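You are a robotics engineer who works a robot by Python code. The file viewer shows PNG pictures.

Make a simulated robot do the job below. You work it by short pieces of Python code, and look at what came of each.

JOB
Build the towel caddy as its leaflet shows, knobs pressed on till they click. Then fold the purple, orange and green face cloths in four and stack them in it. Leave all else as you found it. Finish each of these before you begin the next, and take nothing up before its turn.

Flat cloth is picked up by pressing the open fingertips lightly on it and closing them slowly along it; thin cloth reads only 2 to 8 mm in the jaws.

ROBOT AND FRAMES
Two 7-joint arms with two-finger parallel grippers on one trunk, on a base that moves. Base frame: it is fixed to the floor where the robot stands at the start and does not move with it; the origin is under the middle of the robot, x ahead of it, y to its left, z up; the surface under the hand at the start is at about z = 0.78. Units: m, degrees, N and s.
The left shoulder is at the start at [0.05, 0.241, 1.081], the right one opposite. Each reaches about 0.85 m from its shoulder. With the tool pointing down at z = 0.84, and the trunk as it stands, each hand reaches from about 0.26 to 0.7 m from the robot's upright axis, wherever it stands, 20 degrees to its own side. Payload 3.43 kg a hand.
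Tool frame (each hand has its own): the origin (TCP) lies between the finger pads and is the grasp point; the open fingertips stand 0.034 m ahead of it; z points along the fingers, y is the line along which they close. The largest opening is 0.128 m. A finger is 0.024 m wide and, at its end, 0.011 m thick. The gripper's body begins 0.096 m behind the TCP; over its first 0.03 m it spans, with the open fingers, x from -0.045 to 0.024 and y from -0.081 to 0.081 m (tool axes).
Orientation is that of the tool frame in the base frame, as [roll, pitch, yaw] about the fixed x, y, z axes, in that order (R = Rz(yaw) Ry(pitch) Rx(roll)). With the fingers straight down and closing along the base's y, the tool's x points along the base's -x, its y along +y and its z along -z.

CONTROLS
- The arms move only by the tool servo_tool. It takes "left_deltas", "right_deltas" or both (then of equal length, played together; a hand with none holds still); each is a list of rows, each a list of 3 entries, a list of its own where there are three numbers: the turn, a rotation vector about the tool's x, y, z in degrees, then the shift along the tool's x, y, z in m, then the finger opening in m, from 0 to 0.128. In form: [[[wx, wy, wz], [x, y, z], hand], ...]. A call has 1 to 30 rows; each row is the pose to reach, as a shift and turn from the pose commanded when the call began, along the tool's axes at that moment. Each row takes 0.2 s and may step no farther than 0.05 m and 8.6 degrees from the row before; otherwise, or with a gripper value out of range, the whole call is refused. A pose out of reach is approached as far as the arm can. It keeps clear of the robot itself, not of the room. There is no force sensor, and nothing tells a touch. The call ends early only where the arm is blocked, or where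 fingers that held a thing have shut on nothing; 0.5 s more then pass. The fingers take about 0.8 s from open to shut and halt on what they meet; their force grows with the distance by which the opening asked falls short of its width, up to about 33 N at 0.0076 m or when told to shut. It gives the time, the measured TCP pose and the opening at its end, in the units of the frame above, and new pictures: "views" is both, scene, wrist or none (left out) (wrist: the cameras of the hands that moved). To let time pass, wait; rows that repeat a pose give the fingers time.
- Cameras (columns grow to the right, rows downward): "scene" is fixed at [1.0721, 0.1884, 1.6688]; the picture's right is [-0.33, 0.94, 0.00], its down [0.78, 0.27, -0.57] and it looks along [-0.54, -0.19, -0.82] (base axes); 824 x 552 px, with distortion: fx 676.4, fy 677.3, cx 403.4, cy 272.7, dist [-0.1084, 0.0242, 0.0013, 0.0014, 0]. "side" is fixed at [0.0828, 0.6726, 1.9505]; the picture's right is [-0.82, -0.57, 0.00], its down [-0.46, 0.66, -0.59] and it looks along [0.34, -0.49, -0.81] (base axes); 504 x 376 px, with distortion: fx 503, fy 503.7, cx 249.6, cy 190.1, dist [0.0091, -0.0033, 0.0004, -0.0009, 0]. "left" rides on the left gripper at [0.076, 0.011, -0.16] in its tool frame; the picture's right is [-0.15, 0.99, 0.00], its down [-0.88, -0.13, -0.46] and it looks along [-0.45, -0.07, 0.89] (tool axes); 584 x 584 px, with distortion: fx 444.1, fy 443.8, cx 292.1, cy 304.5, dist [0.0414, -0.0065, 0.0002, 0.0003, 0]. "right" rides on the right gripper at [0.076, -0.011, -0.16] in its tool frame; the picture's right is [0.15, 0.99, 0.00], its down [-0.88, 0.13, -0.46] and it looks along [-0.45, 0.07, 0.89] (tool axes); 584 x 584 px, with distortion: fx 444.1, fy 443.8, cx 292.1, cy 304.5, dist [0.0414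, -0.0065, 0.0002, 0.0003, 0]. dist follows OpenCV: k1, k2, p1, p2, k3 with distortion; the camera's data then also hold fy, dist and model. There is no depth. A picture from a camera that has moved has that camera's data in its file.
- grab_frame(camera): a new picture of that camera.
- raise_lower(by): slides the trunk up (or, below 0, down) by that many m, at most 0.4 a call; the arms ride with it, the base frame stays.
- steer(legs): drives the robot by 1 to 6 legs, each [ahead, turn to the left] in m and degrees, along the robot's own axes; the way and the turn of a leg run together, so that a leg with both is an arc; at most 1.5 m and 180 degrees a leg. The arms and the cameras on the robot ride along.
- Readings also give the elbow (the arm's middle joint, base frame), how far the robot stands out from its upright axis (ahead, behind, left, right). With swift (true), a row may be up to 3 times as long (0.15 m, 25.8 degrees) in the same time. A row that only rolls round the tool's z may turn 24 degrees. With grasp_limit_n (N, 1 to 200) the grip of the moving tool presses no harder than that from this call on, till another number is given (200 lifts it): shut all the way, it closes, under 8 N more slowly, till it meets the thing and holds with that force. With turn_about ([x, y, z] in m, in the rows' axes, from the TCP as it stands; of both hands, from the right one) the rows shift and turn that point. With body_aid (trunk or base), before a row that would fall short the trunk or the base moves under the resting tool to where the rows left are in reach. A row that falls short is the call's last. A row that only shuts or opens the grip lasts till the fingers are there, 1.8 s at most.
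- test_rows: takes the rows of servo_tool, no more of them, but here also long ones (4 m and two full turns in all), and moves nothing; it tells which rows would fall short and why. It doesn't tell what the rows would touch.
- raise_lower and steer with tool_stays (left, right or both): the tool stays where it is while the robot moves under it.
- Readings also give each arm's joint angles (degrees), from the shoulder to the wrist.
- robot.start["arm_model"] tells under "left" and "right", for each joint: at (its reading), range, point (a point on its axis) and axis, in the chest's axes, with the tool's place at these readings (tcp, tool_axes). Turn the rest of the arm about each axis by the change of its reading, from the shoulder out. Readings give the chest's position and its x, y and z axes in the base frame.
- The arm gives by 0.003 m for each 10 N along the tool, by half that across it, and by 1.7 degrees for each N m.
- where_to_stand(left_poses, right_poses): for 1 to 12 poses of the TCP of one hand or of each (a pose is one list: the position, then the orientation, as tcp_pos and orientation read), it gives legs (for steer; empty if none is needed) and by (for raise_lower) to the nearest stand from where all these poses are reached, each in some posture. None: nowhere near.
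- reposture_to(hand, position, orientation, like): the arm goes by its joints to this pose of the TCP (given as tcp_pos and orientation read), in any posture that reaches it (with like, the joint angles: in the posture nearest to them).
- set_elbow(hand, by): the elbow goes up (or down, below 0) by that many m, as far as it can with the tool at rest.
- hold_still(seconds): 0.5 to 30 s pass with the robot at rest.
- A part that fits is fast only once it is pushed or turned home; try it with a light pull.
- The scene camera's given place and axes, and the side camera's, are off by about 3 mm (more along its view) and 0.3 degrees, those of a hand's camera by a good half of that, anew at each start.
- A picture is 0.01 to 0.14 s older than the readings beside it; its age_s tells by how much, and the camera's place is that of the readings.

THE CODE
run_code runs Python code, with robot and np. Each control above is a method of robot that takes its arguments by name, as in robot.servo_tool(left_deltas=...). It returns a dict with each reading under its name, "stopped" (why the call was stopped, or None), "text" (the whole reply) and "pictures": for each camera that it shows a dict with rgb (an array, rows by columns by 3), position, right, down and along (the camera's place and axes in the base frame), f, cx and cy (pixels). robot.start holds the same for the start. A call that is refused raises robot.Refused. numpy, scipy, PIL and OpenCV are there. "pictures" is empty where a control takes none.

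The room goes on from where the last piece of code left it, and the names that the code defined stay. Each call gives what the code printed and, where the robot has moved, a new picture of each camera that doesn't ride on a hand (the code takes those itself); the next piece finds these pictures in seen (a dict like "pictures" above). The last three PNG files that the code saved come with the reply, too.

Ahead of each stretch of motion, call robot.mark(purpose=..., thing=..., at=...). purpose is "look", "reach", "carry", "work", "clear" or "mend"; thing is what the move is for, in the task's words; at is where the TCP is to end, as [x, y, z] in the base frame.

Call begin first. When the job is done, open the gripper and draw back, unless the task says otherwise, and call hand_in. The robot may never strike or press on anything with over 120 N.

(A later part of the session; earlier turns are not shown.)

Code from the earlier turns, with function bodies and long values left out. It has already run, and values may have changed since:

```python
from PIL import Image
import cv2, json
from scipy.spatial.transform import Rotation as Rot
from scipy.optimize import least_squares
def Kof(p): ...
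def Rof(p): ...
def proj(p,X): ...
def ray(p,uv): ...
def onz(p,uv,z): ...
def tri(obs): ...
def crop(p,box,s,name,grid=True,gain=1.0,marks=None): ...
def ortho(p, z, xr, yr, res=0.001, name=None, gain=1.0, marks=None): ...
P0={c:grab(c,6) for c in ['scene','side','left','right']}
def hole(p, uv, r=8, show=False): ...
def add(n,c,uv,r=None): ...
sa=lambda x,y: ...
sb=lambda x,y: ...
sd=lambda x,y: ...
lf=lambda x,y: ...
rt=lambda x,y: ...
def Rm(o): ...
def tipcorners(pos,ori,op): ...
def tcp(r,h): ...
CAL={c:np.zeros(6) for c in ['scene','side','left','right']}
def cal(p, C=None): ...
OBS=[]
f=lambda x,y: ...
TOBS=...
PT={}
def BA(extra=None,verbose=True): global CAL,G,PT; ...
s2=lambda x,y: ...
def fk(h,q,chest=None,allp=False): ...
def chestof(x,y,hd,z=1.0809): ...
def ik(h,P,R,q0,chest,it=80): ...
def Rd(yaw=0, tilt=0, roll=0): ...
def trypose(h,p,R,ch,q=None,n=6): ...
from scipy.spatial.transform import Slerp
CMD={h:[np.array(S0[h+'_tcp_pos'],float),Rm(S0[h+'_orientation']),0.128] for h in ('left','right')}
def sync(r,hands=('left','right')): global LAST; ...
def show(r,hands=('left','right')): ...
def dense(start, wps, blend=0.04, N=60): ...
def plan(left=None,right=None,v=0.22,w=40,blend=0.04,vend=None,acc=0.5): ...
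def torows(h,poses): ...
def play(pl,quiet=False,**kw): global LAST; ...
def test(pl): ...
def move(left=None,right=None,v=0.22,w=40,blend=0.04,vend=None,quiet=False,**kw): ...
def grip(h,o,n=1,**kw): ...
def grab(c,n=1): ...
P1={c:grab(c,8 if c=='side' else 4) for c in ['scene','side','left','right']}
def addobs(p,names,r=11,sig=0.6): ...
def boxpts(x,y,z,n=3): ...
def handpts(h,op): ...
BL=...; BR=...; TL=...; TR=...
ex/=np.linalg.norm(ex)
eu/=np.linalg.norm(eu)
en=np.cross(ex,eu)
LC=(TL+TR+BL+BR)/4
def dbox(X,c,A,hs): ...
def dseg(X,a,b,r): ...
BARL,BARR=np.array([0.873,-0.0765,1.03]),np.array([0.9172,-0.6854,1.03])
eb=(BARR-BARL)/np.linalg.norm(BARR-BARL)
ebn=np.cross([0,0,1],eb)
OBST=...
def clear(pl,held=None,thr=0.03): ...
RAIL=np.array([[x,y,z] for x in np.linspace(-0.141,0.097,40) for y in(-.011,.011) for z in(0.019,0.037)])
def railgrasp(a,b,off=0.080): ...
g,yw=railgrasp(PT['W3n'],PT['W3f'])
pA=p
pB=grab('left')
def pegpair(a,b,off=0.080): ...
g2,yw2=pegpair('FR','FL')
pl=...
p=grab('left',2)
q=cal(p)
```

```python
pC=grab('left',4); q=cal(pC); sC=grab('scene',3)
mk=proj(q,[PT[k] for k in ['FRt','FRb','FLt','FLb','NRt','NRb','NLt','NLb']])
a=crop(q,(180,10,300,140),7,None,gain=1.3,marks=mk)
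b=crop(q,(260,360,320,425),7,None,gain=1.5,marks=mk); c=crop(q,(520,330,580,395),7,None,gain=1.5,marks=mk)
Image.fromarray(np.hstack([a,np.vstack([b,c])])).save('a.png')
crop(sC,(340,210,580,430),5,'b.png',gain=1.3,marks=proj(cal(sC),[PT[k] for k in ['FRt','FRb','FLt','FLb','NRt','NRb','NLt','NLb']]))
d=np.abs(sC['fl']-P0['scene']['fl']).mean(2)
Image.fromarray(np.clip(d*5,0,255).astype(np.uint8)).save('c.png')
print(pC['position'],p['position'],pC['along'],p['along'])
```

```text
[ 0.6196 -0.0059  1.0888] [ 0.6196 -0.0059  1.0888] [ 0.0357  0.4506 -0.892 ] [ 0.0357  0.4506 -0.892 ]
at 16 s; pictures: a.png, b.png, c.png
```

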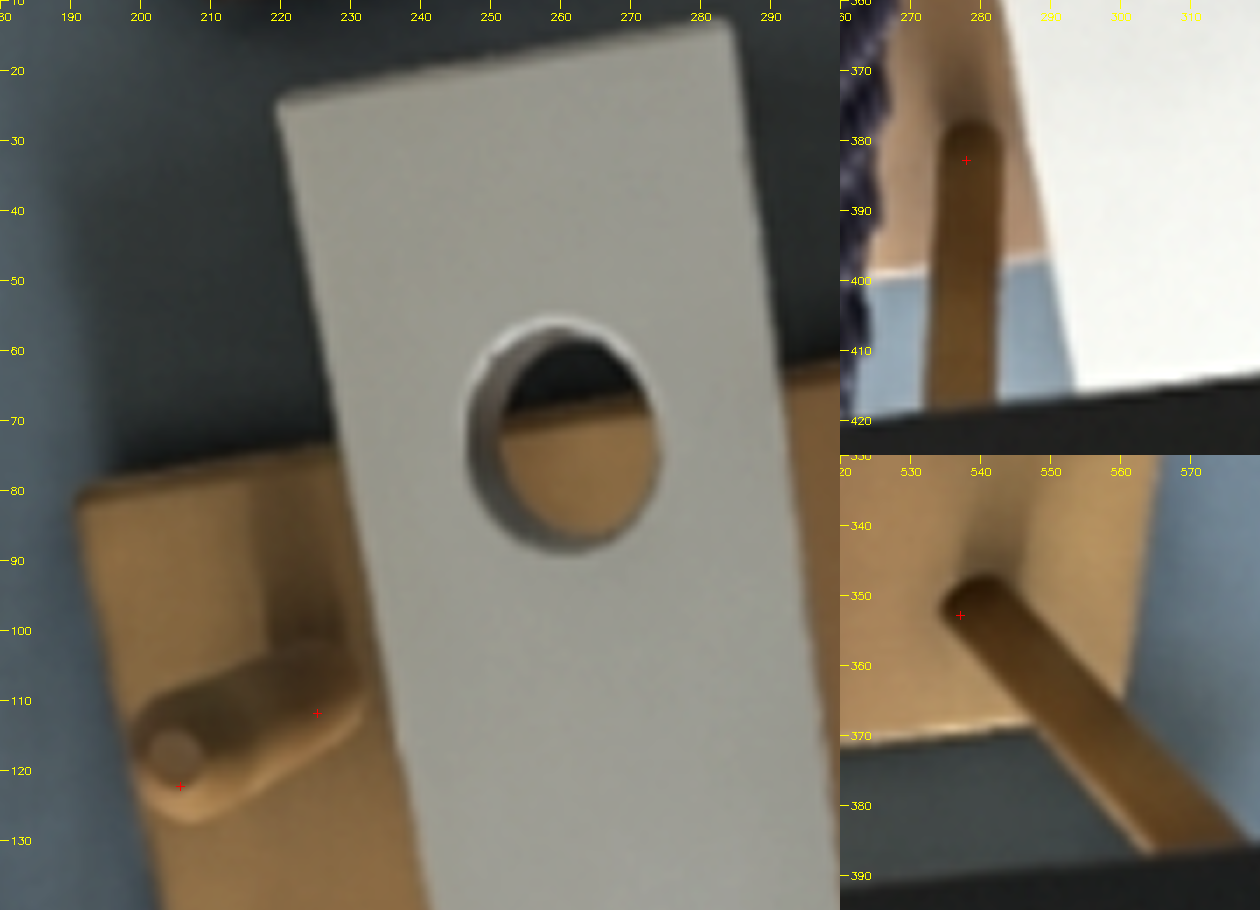

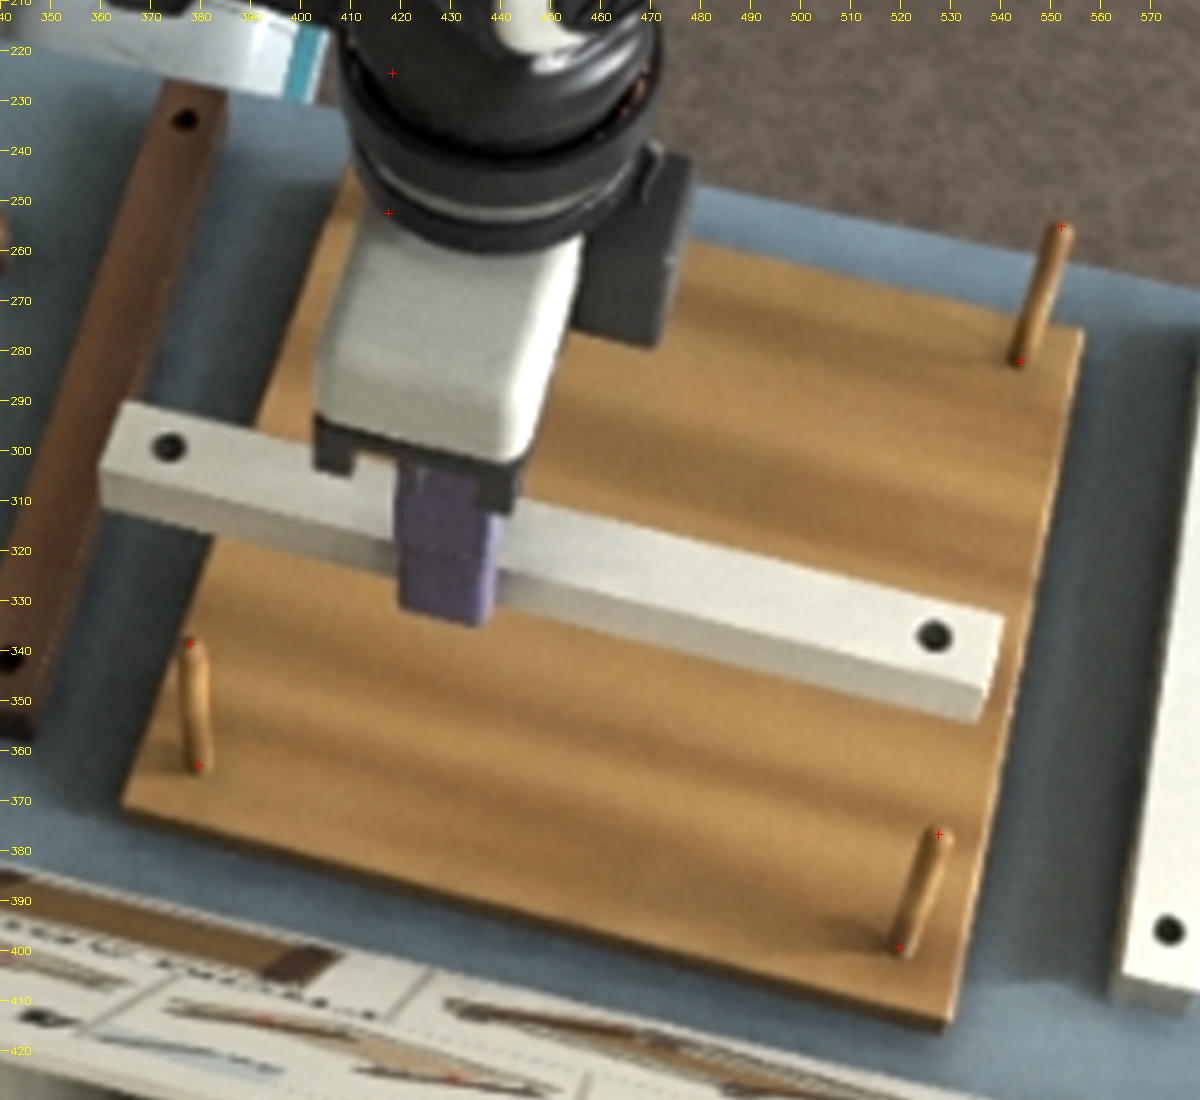

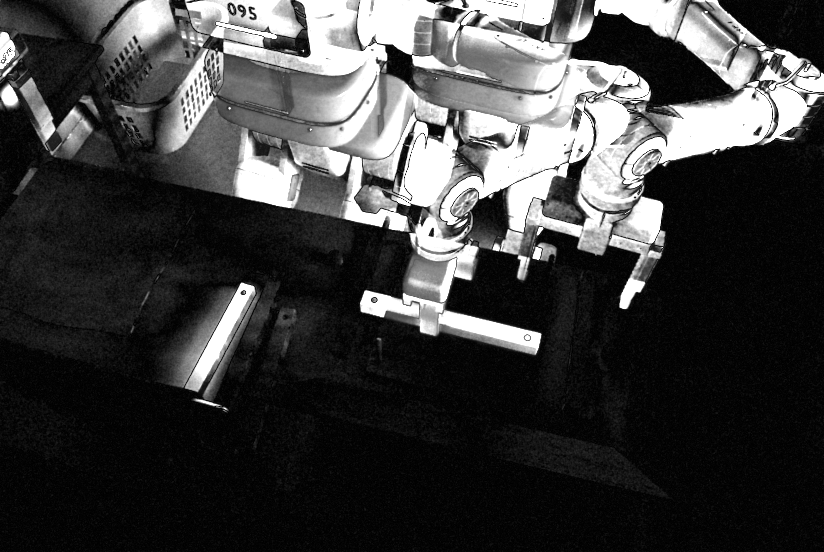

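```python
NUI={}
def cal(p,C=None,Nn=None):
    C=C or CAL; d=C[p['cam']].copy(); Nn=NUI if Nn is None else Nn; q=dict(p)
    if 'raw' in p: pos,R=p['raw']
    else: pos,R=np.array(p['position']),Rof(p)
    q['raw']=(pos,R)
    R2=Rot.from_rotvec(d[3:]).as_matrix()@R; pos=pos+R.T@d[:3]
    if p.get('id') in Nn:
        e=Nn[p['id']]; t=p['tcp'][p['cam']][0]; Q=Rot.from_rotvec(e[3:]).as_matrix(); pos=t+e[:3]+Q@(pos-t); R2=R2@Q.T
    q['position']=pos; q['right'],q['down'],q['along']=R2
    return q
def BA(verbose=True):
    global CAL,PT,G,NUI
    names=sorted({o[0] for o in OBS}); cams=['scene','side','left','right']
    hp=[]
    for o in OBS:
        if o[1]['cam'] in('left','right'):
            o[1].setdefault('id',id(o[1]))
            if o[1]['id'] not in hp: hp.append(o[1]['id'])
    X0=[]
    for n in names:
        ob=[(cal(o[1]),o[2]) for o in OBS if o[0]==n]
        X0.append(PT[n] if n in PT else (tri(ob)[0] if len(ob)>1 else onz(ob[0][0],ob[0][1],0.8)))
    x0=np.r_[np.concatenate([CAL[c] for c in cams]),G,np.concatenate([NUI.get(k,np.zeros(6)) for k in hp]),np.ravel(X0)]; m=32+6*len(hp)
    def unpack(x): return {c:x[6*i:6*i+6] for i,c in enumerate(cams)},x[24:32],dict(zip(hp,x[32:m].reshape(-1,6))),dict(zip(names,x[m:].reshape(-1,3)))
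    def res(x,split=False):
        C,g,Nn,X=unpack(x); out=[]; cache={}
        def cp(p):
            if id(p) not in cache: cache[id(p)]=cal(p,C,Nn)
            return cache[id(p)]
        for n,p,uv,s in OBS: out.append((proj(cp(p),X[n])[0]-uv)/s)
        for h,sx,sy,p,uv,s in TOBS:
            t,R=p['tcp'][h]; out.append((proj(cal(p,C,{}),t+R@[sx*g[0],sy*(p['op'][h]/2+g[1]),g[2]])[0]-uv)/s)
        if split: return out
        for c in cams: out.append(C[c]/((1 if c in('scene','side') else 0.55)*np.array([.002,.002,.004,.004,.004,.004])))
        for k in hp: out.append(Nn[k]/[.0005,.0005,.0005,.002,.002,.002])
        out.append([(g[0]-0.0118)/0.0005,g[1]/0.0005,(g[2]-0.034)/0.0007]); L=g[3]
        for b in ['B1','B2','W0','W1','W2','W3']:
            for e in 'nf':
                if b+e in X: out.append([(X[b+e][2]-g[4])/0.0002])
            if b+'n' in X and b+'f' in X: out.append([(np.linalg.norm(X[b+'n']-X[b+'f'])-L)/0.0002])
        for k in ['NR','NL','FR','FL']:
            out.append((X[k+'t']-X[k+'b'])[:2]/0.0002); out.append([(X[k+'t'][2]-g[6])/0.0003,(X[k+'b'][2]-g[7])/0.0005])
        for a,b,mm in [('NR','NL',1),('NL','FL',1),('FL','FR',1),('FR','NR',1),('NR','FL',2**.5),('NL','FR',2**.5)]:
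            out.append([(np.linalg.norm((X[a+'t']-X[b+'t'])[:2])-L*mm)/0.0002])
        out.append([(g[5]-0.8)/1.])
        return np.concatenate([np.ravel(o) for o in out])
    sol=least_squares(res,x0,loss='soft_l1',f_scale=2,x_scale=0.001,max_nfev=25)
    CAL,G,NUI,X=unpack(sol.x); PT.update(X)
    if verbose:
        print('cost',sol.cost,'G',G)
        for c in cams: print(c,CAL[c][:3]*1000,np.degrees(CAL[c][3:]))
        for k in hp: print(' nui',NUI[k][:3]*1000,np.degrees(NUI[k][3:]))
        for o,r_ in zip(OBS+TOBS,res(sol.x,True)):
            if np.abs(r_).max()>2: print('  big',o[0],(o[1]['cam'] if len(o)==4 else o[3]['cam']),r_*o[-1])
OBS+=[('FRt',pC,np.array([204.9,118.2]),0.4),('FRb',pC,np.array([225.3,108.2]),0.7),('FLb',pC,np.array([278.7,380.3]),0.6),('NLb',pC,np.array([539.2,350.9]),0.7)]
OBS+=[('W3n',pA,np.array([570/2.2,158/2.2]),0.7),('W1n',pA,np.array([1071/2.2,206/2.2]),0.7)]
BA()
for k in ['FRt','FLt','NRt','NLt','FRb']: print(k,PT[k])
def intool(p,uv,z):
    q=cal(p,None,{}); t,R=p['tcp'][p['cam']]; o=R.T@(q['position']-t); d=ray(q,uv)@R
    return (o+d*((z-o[2])/d[:,2])[:,None]).squeeze()
def edges(p,v0,v1,ul,ur,half=6):
    # follow two bright-bar edges from guesses (u at v0, u at v1)
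    g=cv2.GaussianBlur(p['fl'].mean(2).astype(np.float32),(0,0),0.8); out=[]
    for (a,b) in (ul,ur):
        pts=[]
        for v in range(v0,v1,4):
            u=int(round(a+(b-a)*(v-v0)/(v1-v0))); row=np.abs(np.gradient(g[v]))[u-half:u+half+1]; k=int(np.clip(row.argmax(),1,2*half-1))
            dd=0.5*(row[k-1]-row[k+1])/(row[k-1]-2*row[k]+row[k+1]-1e-9); pts.append((u-half+k+np.clip(dd,-1,1),v))
        out.append(np.array(pts))
    return out
zt=0.8177-0.7992
print('hole in tool',intool(pC,(260.5,72.4),zt))
for e in edges(pC,30,230,(220.5,257),(286.5,312),3): X=intool(pC,e,zt); print(np.polyfit(X[:,0],X[:,1],1))
print(intool(pC,[(293.6,415),(333.3,411)],zt))
s=cal(sC); h1=hole(sC,(373.8,299.3),6)[0]; h2=hole(sC,(526.8,337),6)[0]; t,R=pC['tcp']['left']
print('scene holes in tool',(onz(s,[h1,h2],t[2]-zt)-t)@R)
```

```text
cost 22.01674359023709 G [0.0116 0.0008 0.0336 0.2041 0.7992 0.8    0.8661 0.795 ]
scene [-2.0076 -0.5639  6.7641] [-0.0549  0.0053  0.0491]
side [ 0.7926  0.4695 -0.4244] [ 0.1745 -0.2292  0.0542]
left [ 0.5763 -1.3227 -0.4997] [ 0.0714  0.0659 -0.0244]
right [ 0.1883 -0.6141 -0.3348] [-0.0004  0.0204 -0.0138]
 nui [ 0.4566 -0.1492  0.065 ] [-0.0282 -0.0406 -0.0278]
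 nui [-0.4045 -0.0912  0.1645] [-0.0003 -0.0092 -0.0138]
 nui [-0.0095 -0.0745  0.0432] [-0.0142 -0.0176  0.0068]
 nui [ 0.1757  0.8975 -0.0321] [ 0.0682 -0.089  -0.0584]
 nui [-0.3537 -0.283  -0.0171] [-0.0071  0.005   0.0158]
FRt [0.6596 0.007  0.8661]
FLt [0.6489 0.2108 0.8661]
NRt [ 0.4557 -0.0036  0.8661]
NLt [0.4451 0.2002 0.8661]
FRb [0.6596 0.007  0.7951]
hole in tool [0.0801 0.0008 0.0185]
[-0.0013 -0.0102]
[0.0035 0.0116]
[[-0.0758 -0.0103  0.0185]
 [-0.0762  0.0102  0.0185]]
scene holes in tool [[ 0.0791  0.001   0.0188]
 [-0.1254 -0.0003  0.0181]]
at 16 s; pictures: none, as the robot has not moved
```

```python
def truepose(p):
    t,R=p['tcp'][p['cam']]; e=NUI.get(p.get('id'),np.zeros(6)); return t+e[:3],Rot.from_rotvec(e[3:]).as_matrix()@R
def seat(A,B,ha,hb,z):
    # level tool pose that puts tool points ha, hb over A, B
    d=(B-A)[:2]; dh=(np.diag([-1,1])@(np.array(hb)-ha)[:2])
    yw=np.degrees(np.arctan2(d[1],d[0])-np.arctan2(dh[1],dh[0])); R=Rd(yw)
    m=(A+B)/2-R@np.r_[(np.array(ha)+hb)[:2]/2,0]; return np.r_[m[:2],z],R
def tocmd(h,T,now):
    Q=T[1]@now[1].T; return CMD[h][0]+(T[0]-now[0]),Q@CMD[h][1]
HA,HB=np.array([0.0801,0.0008]),np.array([-0.124,-0.0002])
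T=seat(PT['FRt'],PT['FLt'],HA,HB,0.908); c=tocmd('left',T,truepose(pC)); print(T[0],c[0])
pl=plan(left=[(c[0]+[0,0,0.008],c[1],None),(c[0],None,None)],v=0.1,blend=0.008)
clear(pl,RAIL); play(pl)
pD=grab('left',3); q=cal(pD)
def circ(c,r,R=np.eye(3),n=16): th=np.linspace(0,2*np.pi,n,endpoint=False); return np.array(c)+np.c_[r*np.cos(th),r*np.sin(th),0*th]@R.T
t,R=pD['tcp']['left']
crop(q,(210,20,310,120),9,'a.png',gain=1.3,marks=proj(q,[PT['FRt'],t+R@[*HA,0.0185],t+R@[*HA,0.0365],t+R@[*HA,t[2]-0.8661]]))
sD=grab('scene',3); crop(sD,(340,280,580,430),5,'b.png',gain=1.3)
crop(q,(0,0,584,460),2,'c.png',gain=1.2,marks=proj(q,[PT[k] for k in ['FRt','FRb','FLt','FLb','NRt','NRb','NLt','NLb']]))
```

```text
[0.6558 0.087  0.908 ] [0.6552 0.0855 0.909 ]
left clearances {('held', 'pegs'): (0.011, 2)}
rows 3 t 16.9 stopped None
  left [0.6554 0.0857 0.9086] [180.0, 0.3, -86.9] op 0.021 err mm [ 0.2  0.2 -0.4] deg [0.16 0.12 0.1 ] q [95.7, 69.5, -86.0, 95.7, -87.3, 99.3, -58.4] el [0.386, 0.208, 1.096]
at 17 s; pictures: scene, side, a.png, b.png, c.png
```

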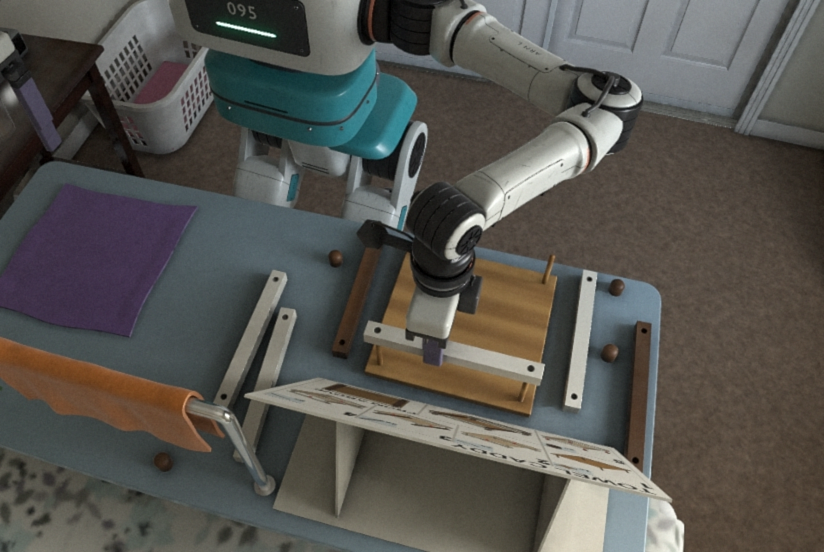

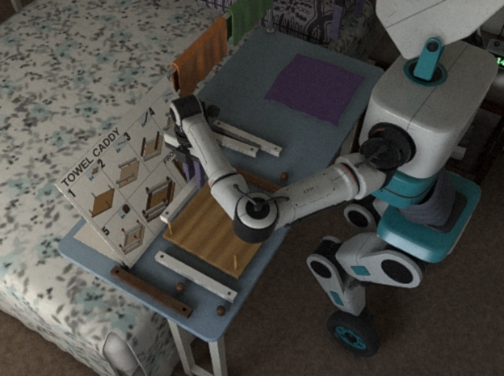

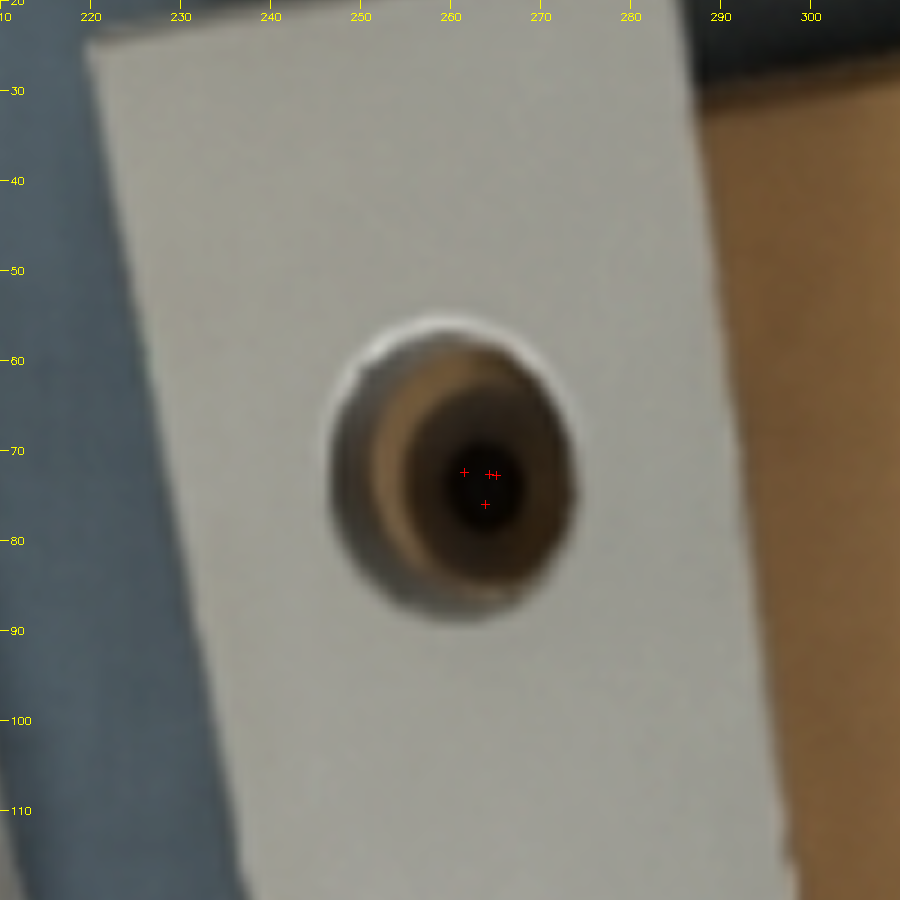

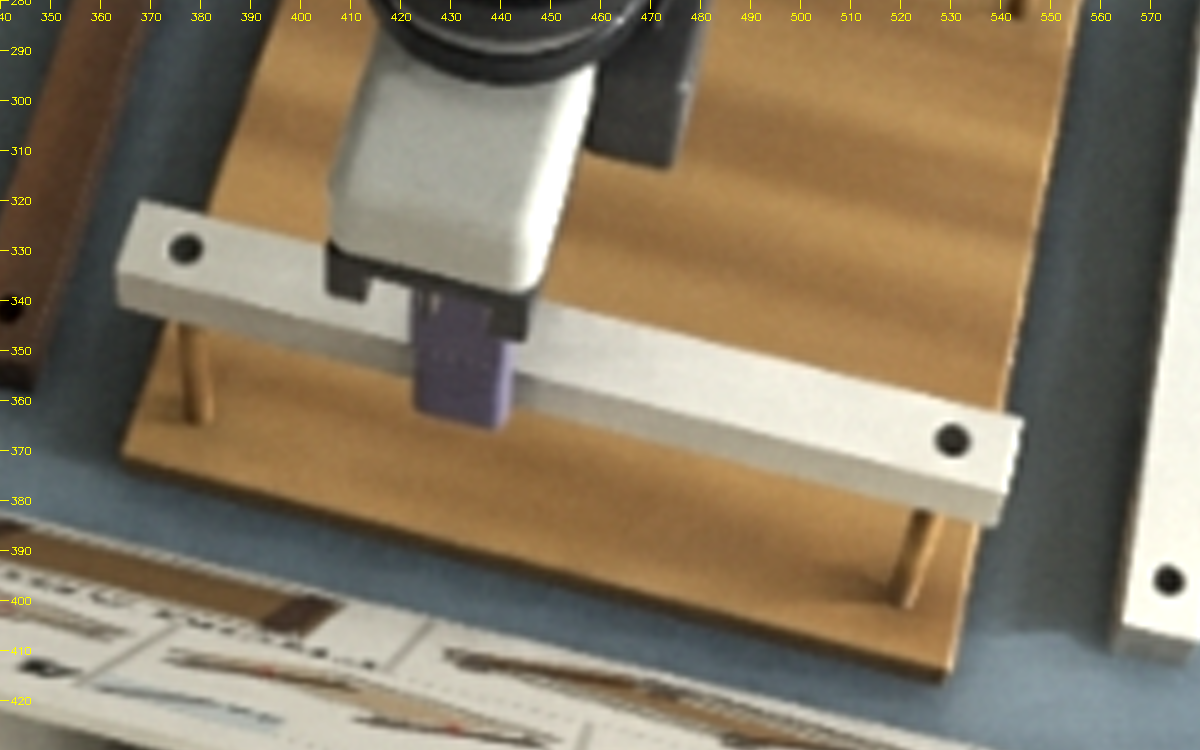

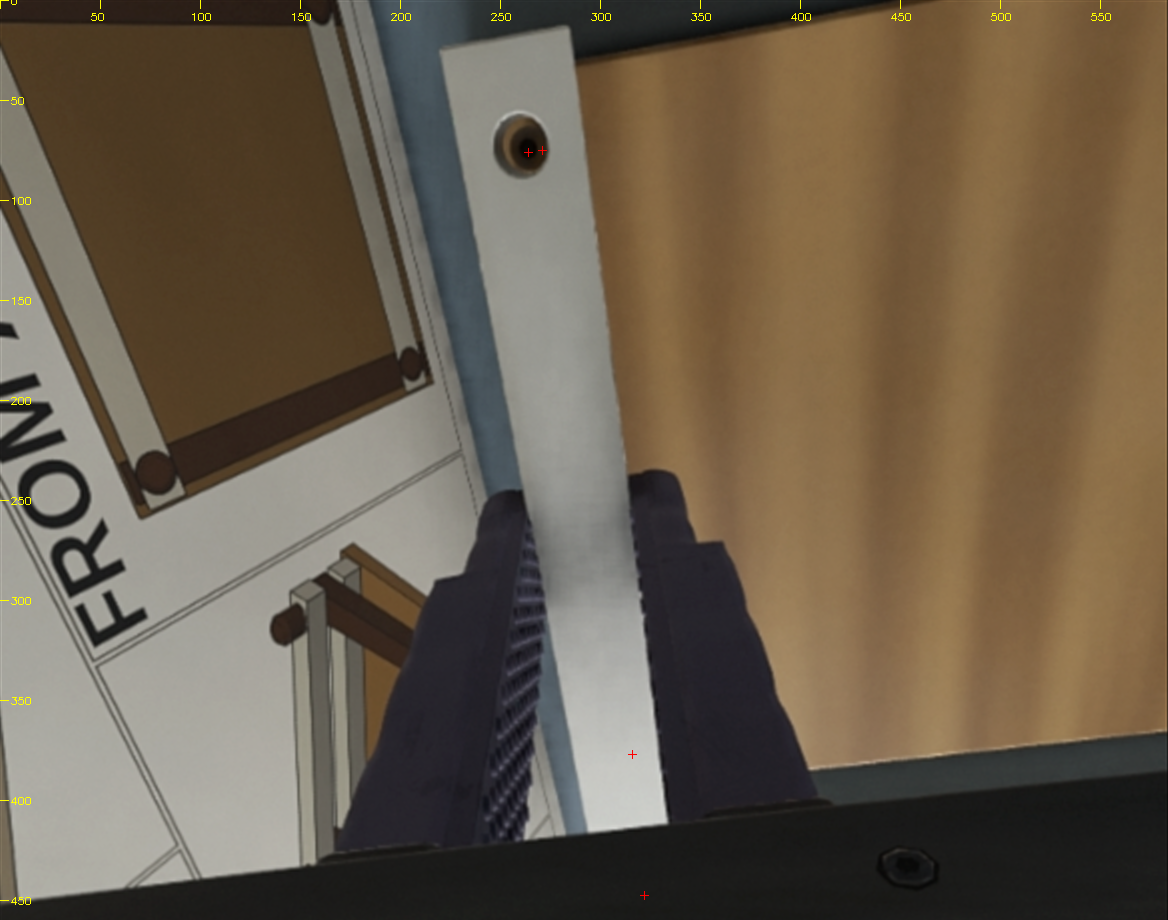

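```python
def scenecheck(s,h,A,B,ha=None,hb=None,zt=0.0185):
    q=cal(s); t,R=s['tcp'][h]; out=[]
    for hh,P in ((ha,A),(hb,B)):
        w=t+R@[*hh,zt]; uv0=proj(q,w)[0]
        try:
            uv,ax=hole(s,uv0,6); X=onz(q,uv,w[2]); print('  hole-peg mm',np.round((X-P)[:2]*1000,1),'px',uv-uv0,ax); out.append((X-P)[:2])
        except Exception as e: print('  not seen'); out.append(None)
    return out
o=scenecheck(sD,'left',PT['FRt'],PT['FLt'],HA,HB)
if max(np.linalg.norm(x) for x in o)<0.0022:
    c0=CMD['left'][0]
    move(left=[(c0-[0,0,0.016],None,None),(np.r_[c0[:2],0.8308],None,None)],v=[0.03,0.07],blend=0)
    pE=grab('left',2); crop(pE,(0,0,584,460),2,'a.png',gain=1.2)
    sE=grab('scene',3); crop(sE,(340,280,580,430),5,'b.png',gain=1.3)
```

```text
hole-peg mm [-0. -0.] px [0.6855 0.6276] [5.9599 6.8198]
  hole-peg mm [-0.1 -0. ] px [0.9207 0.2284] [6.5419 7.1429]
rows 8 t 18.9 stopped None
  left [0.6549 0.0857 0.8335] [-179.8, 0.3, -86.9] op 0.021 err mm [-0.3  0.2  2.7] deg [ 0.17 -0.08  0.1 ] q [87.1, 70.4, -88.7, 97.0, -91.5, 88.7, -58.3] el [0.3819, 0.21, 1.076]
at 19 s; pictures: scene, side, a.png, b.png
```

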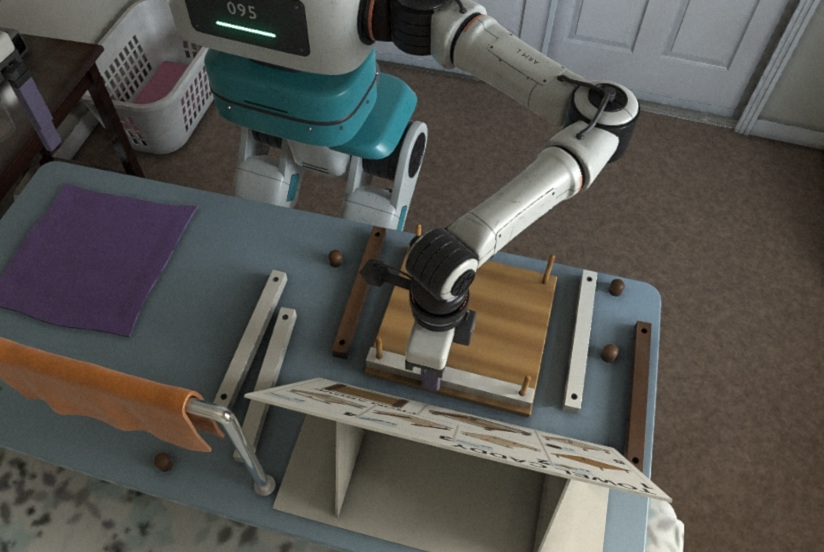

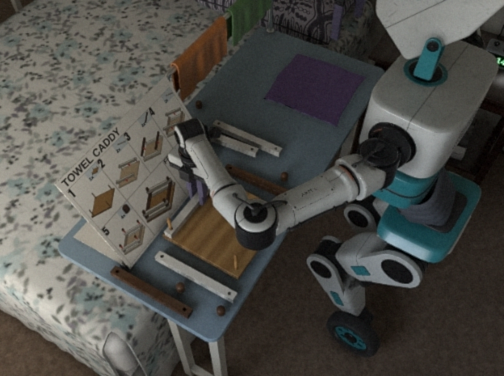

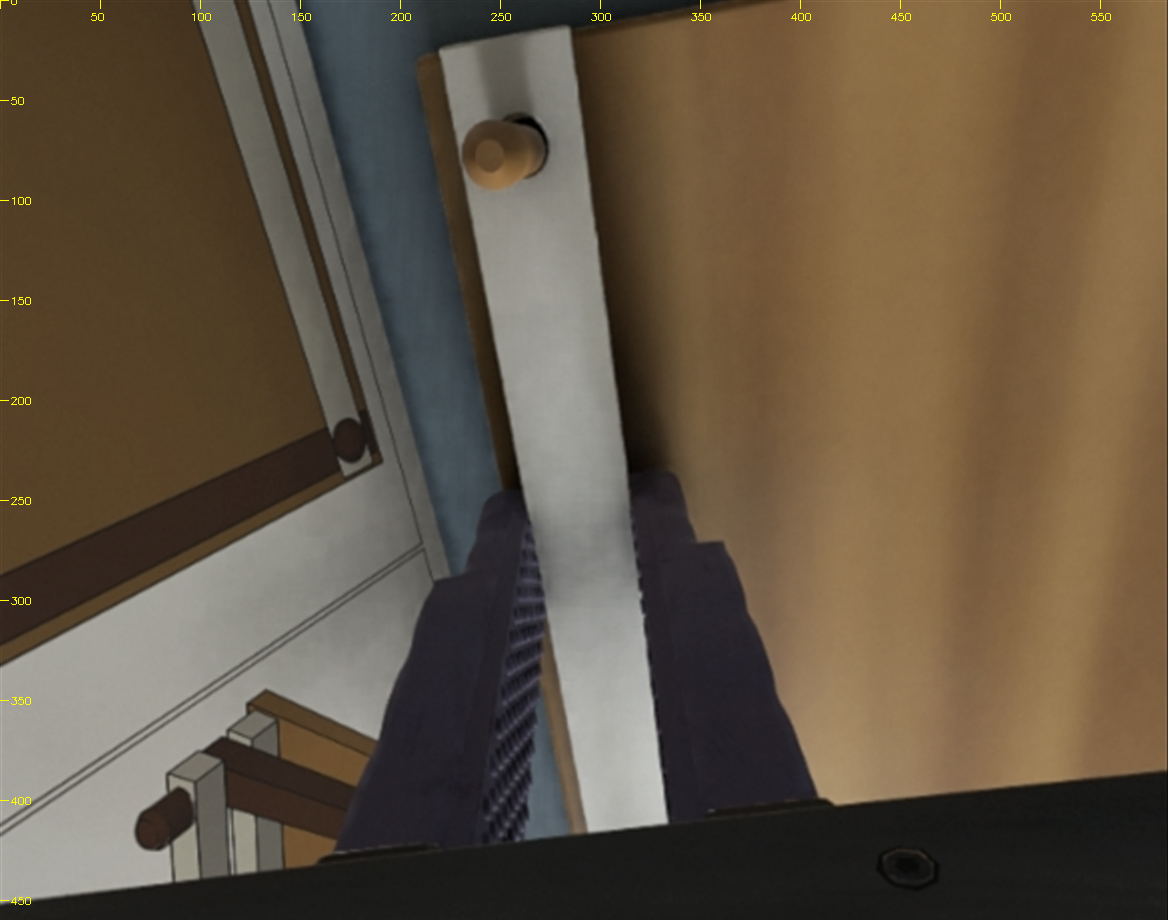

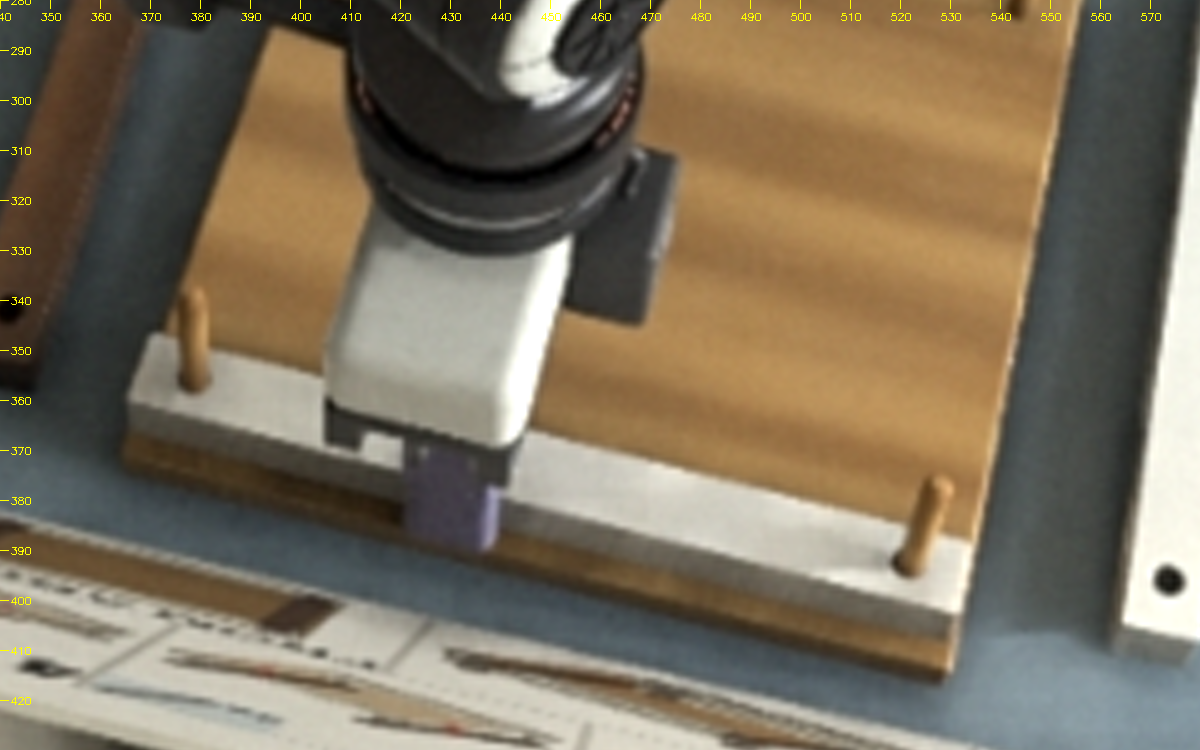

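```python
qa=cal(pA); X=onz(qa,[(1135/2.2,73/2.2),(1182/2.2,856/2.2),(991/2.2,122/2.2),(1079/2.2,866/2.2)],0.7992); print(X)
d=(X[1]-X[0]+X[3]-X[2])[:2]; d/=np.linalg.norm(d); PT['W1f']=PT['W1n']+np.r_[d*0.204,0]; print(PT['W1f'],np.degrees(np.arctan2(d[1],d[0])))
g,yw=railgrasp(PT['W2n'],PT['W2f']); print(g,yw)
c0=CMD['left'][0].copy()
robot.mark(purpose='clear',thing='white rail',at=[*c0[:2],0.92])
play({'left':[(c0+[0,0,0.002],CMD['left'][1],0.031)]*2},quiet=True)
pl=plan(left=[(np.r_[c0[:2],0.925],None,None),((0.655,-0.06,0.93),Rd(45),None),((*g,0.88),Rd(yw),None),((*g,0.845),None,None)],v=[0.2,0.22,0.22,0.1],blend=[0.03,0.06,0.025])
clear(pl); test(pl)
```

```text
[[ 0.6192 -0.1436  0.7992]
 [ 0.7736 -0.1193  0.7992]
 [ 0.6225 -0.1651  0.7992]
 [ 0.7735 -0.1416  0.7992]]
[ 0.8379 -0.1204  0.7992] 8.879645479215592
[ 0.6588 -0.1889] 4.21082812120972
left clearances {('fing', 'leaf'): (0.019, 0), ('fing', 'pegs'): (0.028, 5), ('fing', 'table'): (0.027, 0)}
rows 17 every row is in reach
at 20 s; pictures: scene, side
```

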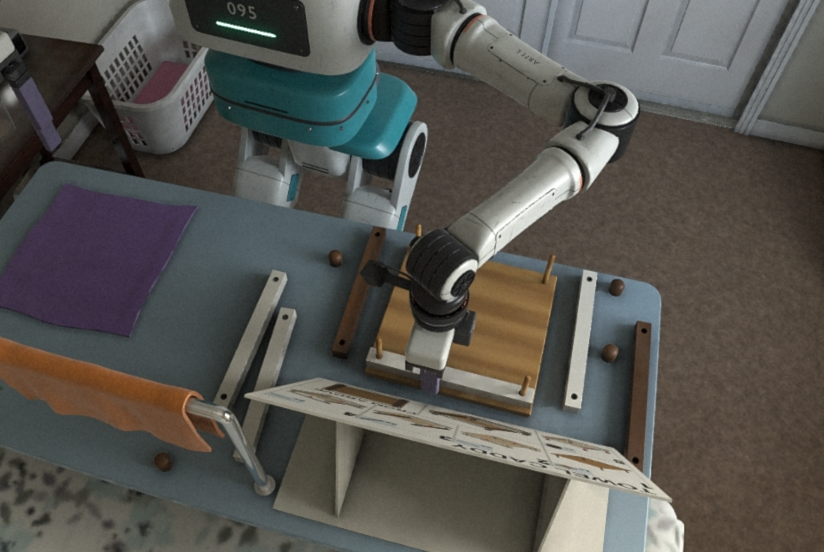

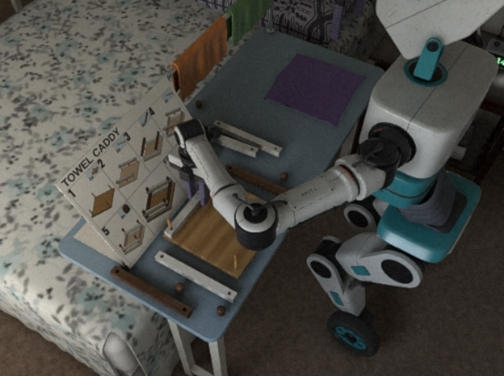

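```python
robot.mark(purpose='reach',thing='second white rail',at=[*g,0.818])
play(pl)
p=grab('left',2); q=cal(p)
def bighole(p,uv0,r=22):
    # rim of a hole seen from close by: everything clearly darker than the rail's top face
    s=4; x0=uv0[0]-r; y0=uv0[1]-r; gimg=p['fl'].mean(2).astype(np.float32)
    o=cv2.warpAffine(gimg,np.array([[s,0,-x0*s],[0,s,-y0*s]],float),(2*r*s,2*r*s),flags=cv2.INTER_CUBIC,borderMode=cv2.BORDER_REPLICATE)
    yy,xx=np.mgrid[:2*r*s,:2*r*s]; rad=np.hypot(xx-r*s,yy-r*s)/s
    top=np.median(o[(rad>r-3)&(rad<r-1)]); m=((o<top*0.8)&(rad<r-1)).astype(np.uint8)
    n,lab,st,_=cv2.connectedComponentsWithStats(m); k=1+st[1:,4].argmax()
    cs,_=cv2.findContours((lab==k).astype(np.uint8),cv2.RETR_EXTERNAL,cv2.CHAIN_APPROX_NONE); e=cv2.fitEllipse(max(cs,key=len))
    return np.array([x0+e[0][0]/s,y0+e[0][1]/s]),np.array(e[1])/s
uv0=proj(q,PT['W2n'])[0]; uv,ax=bighole(p,uv0,19); X=onz(q,uv,0.7992); print(uv0,uv,ax,(X-PT['W2n'])*1000)
crop(q,(0,0,584,460),2,'a.png',gain=1.4,marks=[uv0,uv])
dl=(X-PT['W2n'])[:2]
if np.linalg.norm(dl)<0.003:
    move(left=[((*(g+dl),0.818),None,None)],v=0.08)
    grip('left',0.0)
    pB=grab('left',2); crop(pB,(0,0,584,460),2,'b.png',gain=1.4); print(bighole(pB,(260.5,72.4)))
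```

```text
rows 17 t 23.4 stopped None
  left [ 0.6594 -0.189   0.8445] [-180.0, -0.2, -175.8] op 0.0309 err mm [ 0.6 -0.1 -0.5] deg [-0.01  0.2  -0.01] q [88.5, 34.3, -88.2, 98.8, -90.8, 91.3, -109.3] el [0.522, 0.078, 1.075]
[264.0578  69.4766] [265.4498  70.0746] [23.608 27.741] [ 0.2497  0.538  -0.0312]
rows 2 t 24.3 stopped None
  left [ 0.6591 -0.1884  0.818 ] [-180.0, -0.2, -175.8] op 0.0309 err mm [ 0.  -0.1  0. ] deg [-0.01  0.2  -0.01] q [86.0, 34.4, -89.6, 98.7, -93.4, 88.8, -109.4] el [0.522, 0.078, 1.062]
rows 1 t 25.0 stopped None
  left [ 0.6591 -0.1883  0.8177] [-180.0, -0.2, -175.8] op 0.021 err mm [ 0.   0.  -0.3] deg [-0.01  0.2  -0.01] q [86.0, 34.4, -89.6, 98.8, -93.4, 88.7, -109.4] el [0.521, 0.079, 1.062]
(array([260.4867,  70.0667]), array([27.8089, 32.2866]))
at 25 s; pictures: scene, side, a.png, b.png
```

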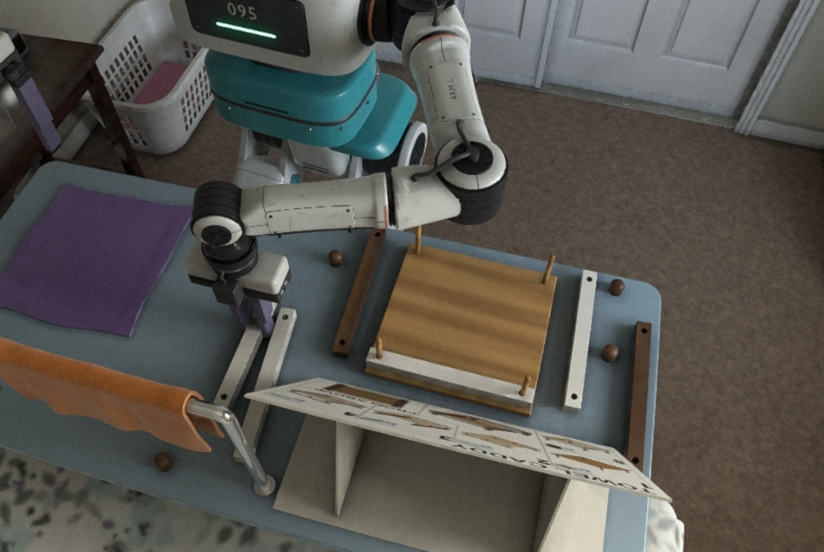

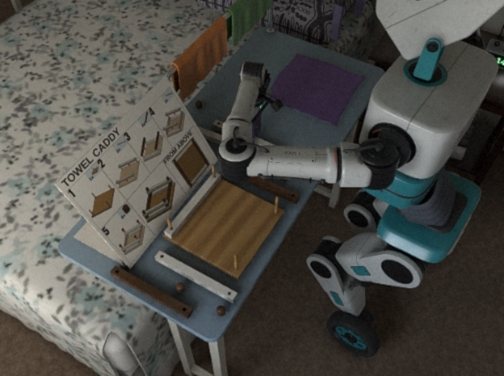

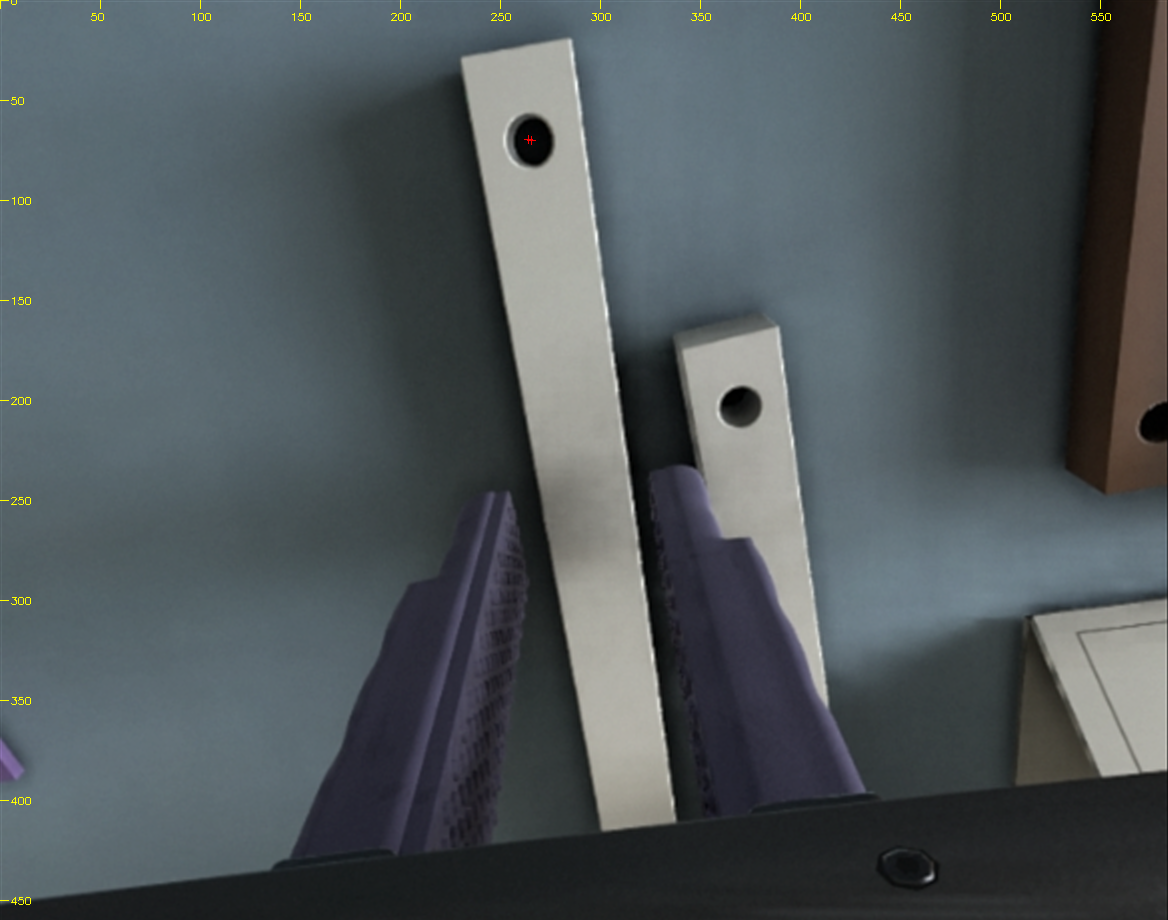

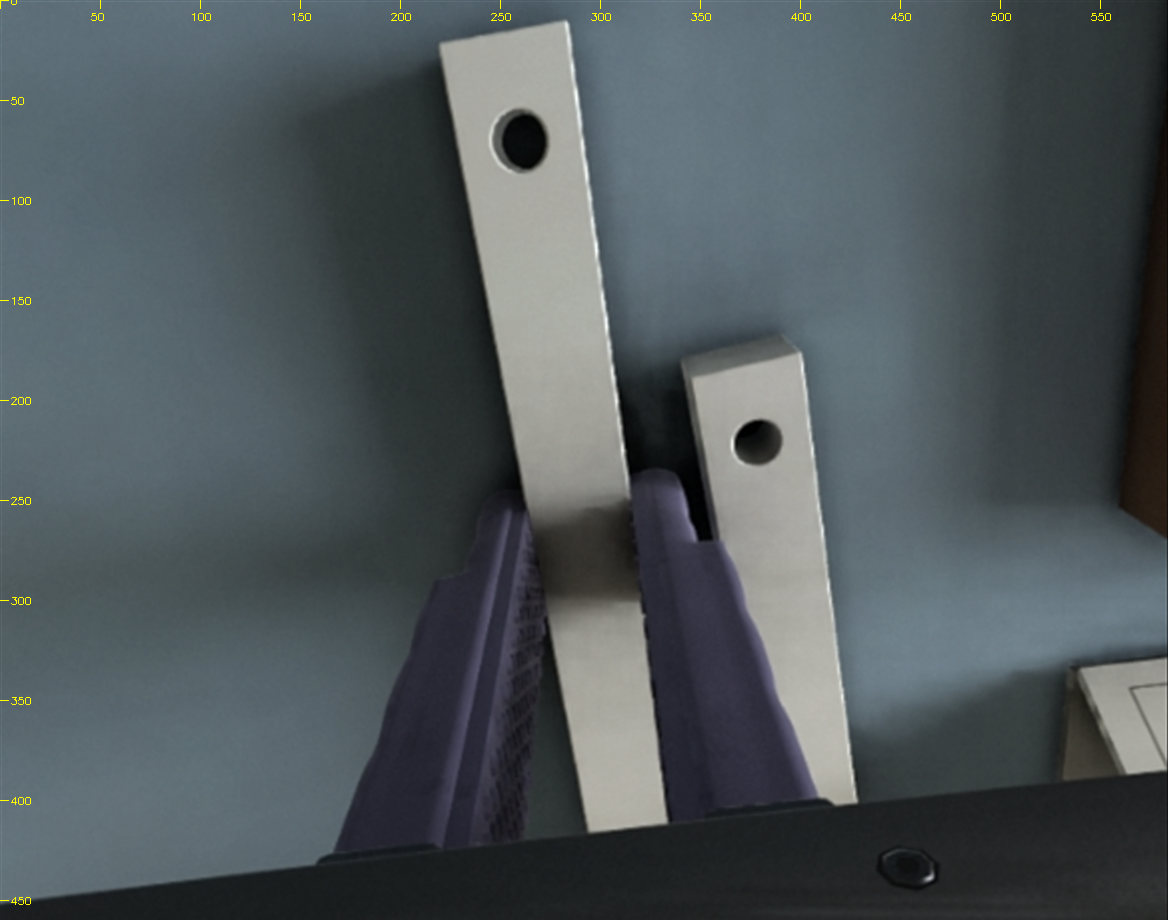

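```python
def heldholes(p):
    uv,ax=bighole(p,(260.5,72)); a=intool(p,uv,0.0185)[:2]; return a,a+[-0.2041,-0.001]
HA,HB=heldholes(pB); print(HA,HB)
OFF=np.array([-0.0005,-0.0012,0.0005])
T=seat(PT['NRt'],PT['NLt'],HA,HB,0.908); tg=T[0]+OFF; print(tg)
c0=CMD['left'][0].copy()
pl=plan(left=[(c0+[-0.005,0,0.06],None,None),((0.545,-0.08,0.935),Rd(48),None),(tg+[0,0,0.022],T[1],None),(tg,None,None)],v=[0.15,0.22,0.22,0.08],blend=[0.025,0.08,0.018])
clear(pl,RAIL); r=test(pl)
```

```text
[0.0798 0.0002] [-0.1243 -0.0008]
[0.4509 0.0748 0.9085]
left clearances {('fing', 'table'): (0.012, 0), ('held', 'leaf'): (0.019, 4), ('held', 'pegs'): (0.01, 15), ('held', 'table'): (0.009, 0)}
rows 16 every row is in reach
at 25 s; pictures: scene, side
```

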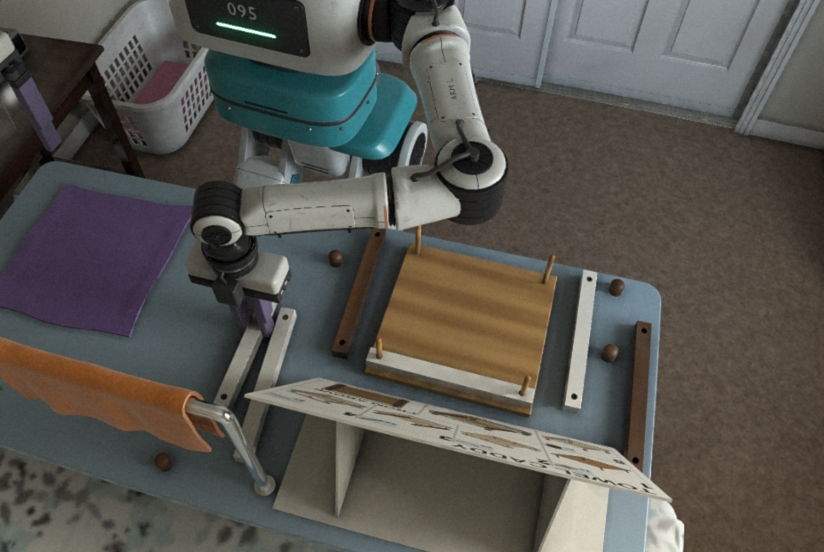

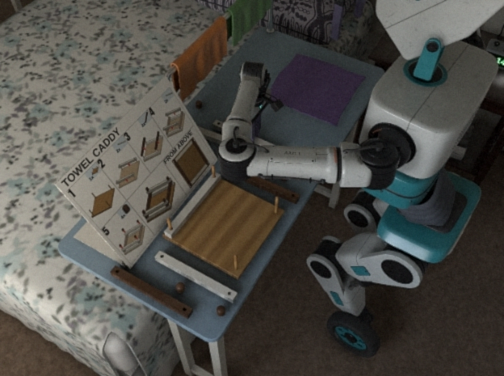

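```python
robot.mark(purpose='carry',thing='second white rail',at=[*tg[:2],0.8335])
play(pl)
def hovercheck(A,B):
    global pD,sD
    pD=grab('left',3); q=cal(pD); t,R=pD['tcp']['left']
    # predicted place of the peg tip in the picture if it is under the hole
    uv0=proj(q,t+R@[*HA,t[2]-0.8661])[0]
    a=crop(q,(225,37,295,107),9,None,gain=1.6,marks=[uv0]); b=crop(q,(0,0,584,460),630/460,None,gain=1.2)
    Image.fromarray(np.hstack([a,b[:630]]) if b.shape[0]>=630 else np.hstack([a[:b.shape[0]],b])).save('a.png')
    print('tip should be at',uv0)
    sD=grab('scene',3); o=scenecheck(sD,'left',A,B,HA,HB)
    uv=proj(cal(sD),[A,B]); x0,y0=(uv.min(0)-35).astype(int); x1,y1=(uv.max(0)+45).astype(int)
    crop(sD,(x0,y0,x1,y1),5,'b.png',gain=1.3)
    return o
o=hovercheck(PT['NRt'],PT['NLt'])
```

```text
rows 16 t 28.7 stopped None
  left [0.4509 0.0753 0.9082] [180.0, -0.2, -86.8] op 0.021 err mm [ 0.   0.5 -0.3] deg [-0.2  -0.01 -0.05] q [99.5, 103.7, -82.6, 137.8, -78.9, 102.6, -49.5] el [0.207, 0.237, 1.074]
tip should be at [263.4832  73.9955]
  hole-peg mm [-0.1 -1.2] px [-0.3189  0.1326] [4.5677 5.9193]
  hole-peg mm [-1.4 -0.9] px [ 0.0216 -0.5944] [4.9298 5.9402]
at 29 s; pictures: scene, side, a.png, b.png
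```

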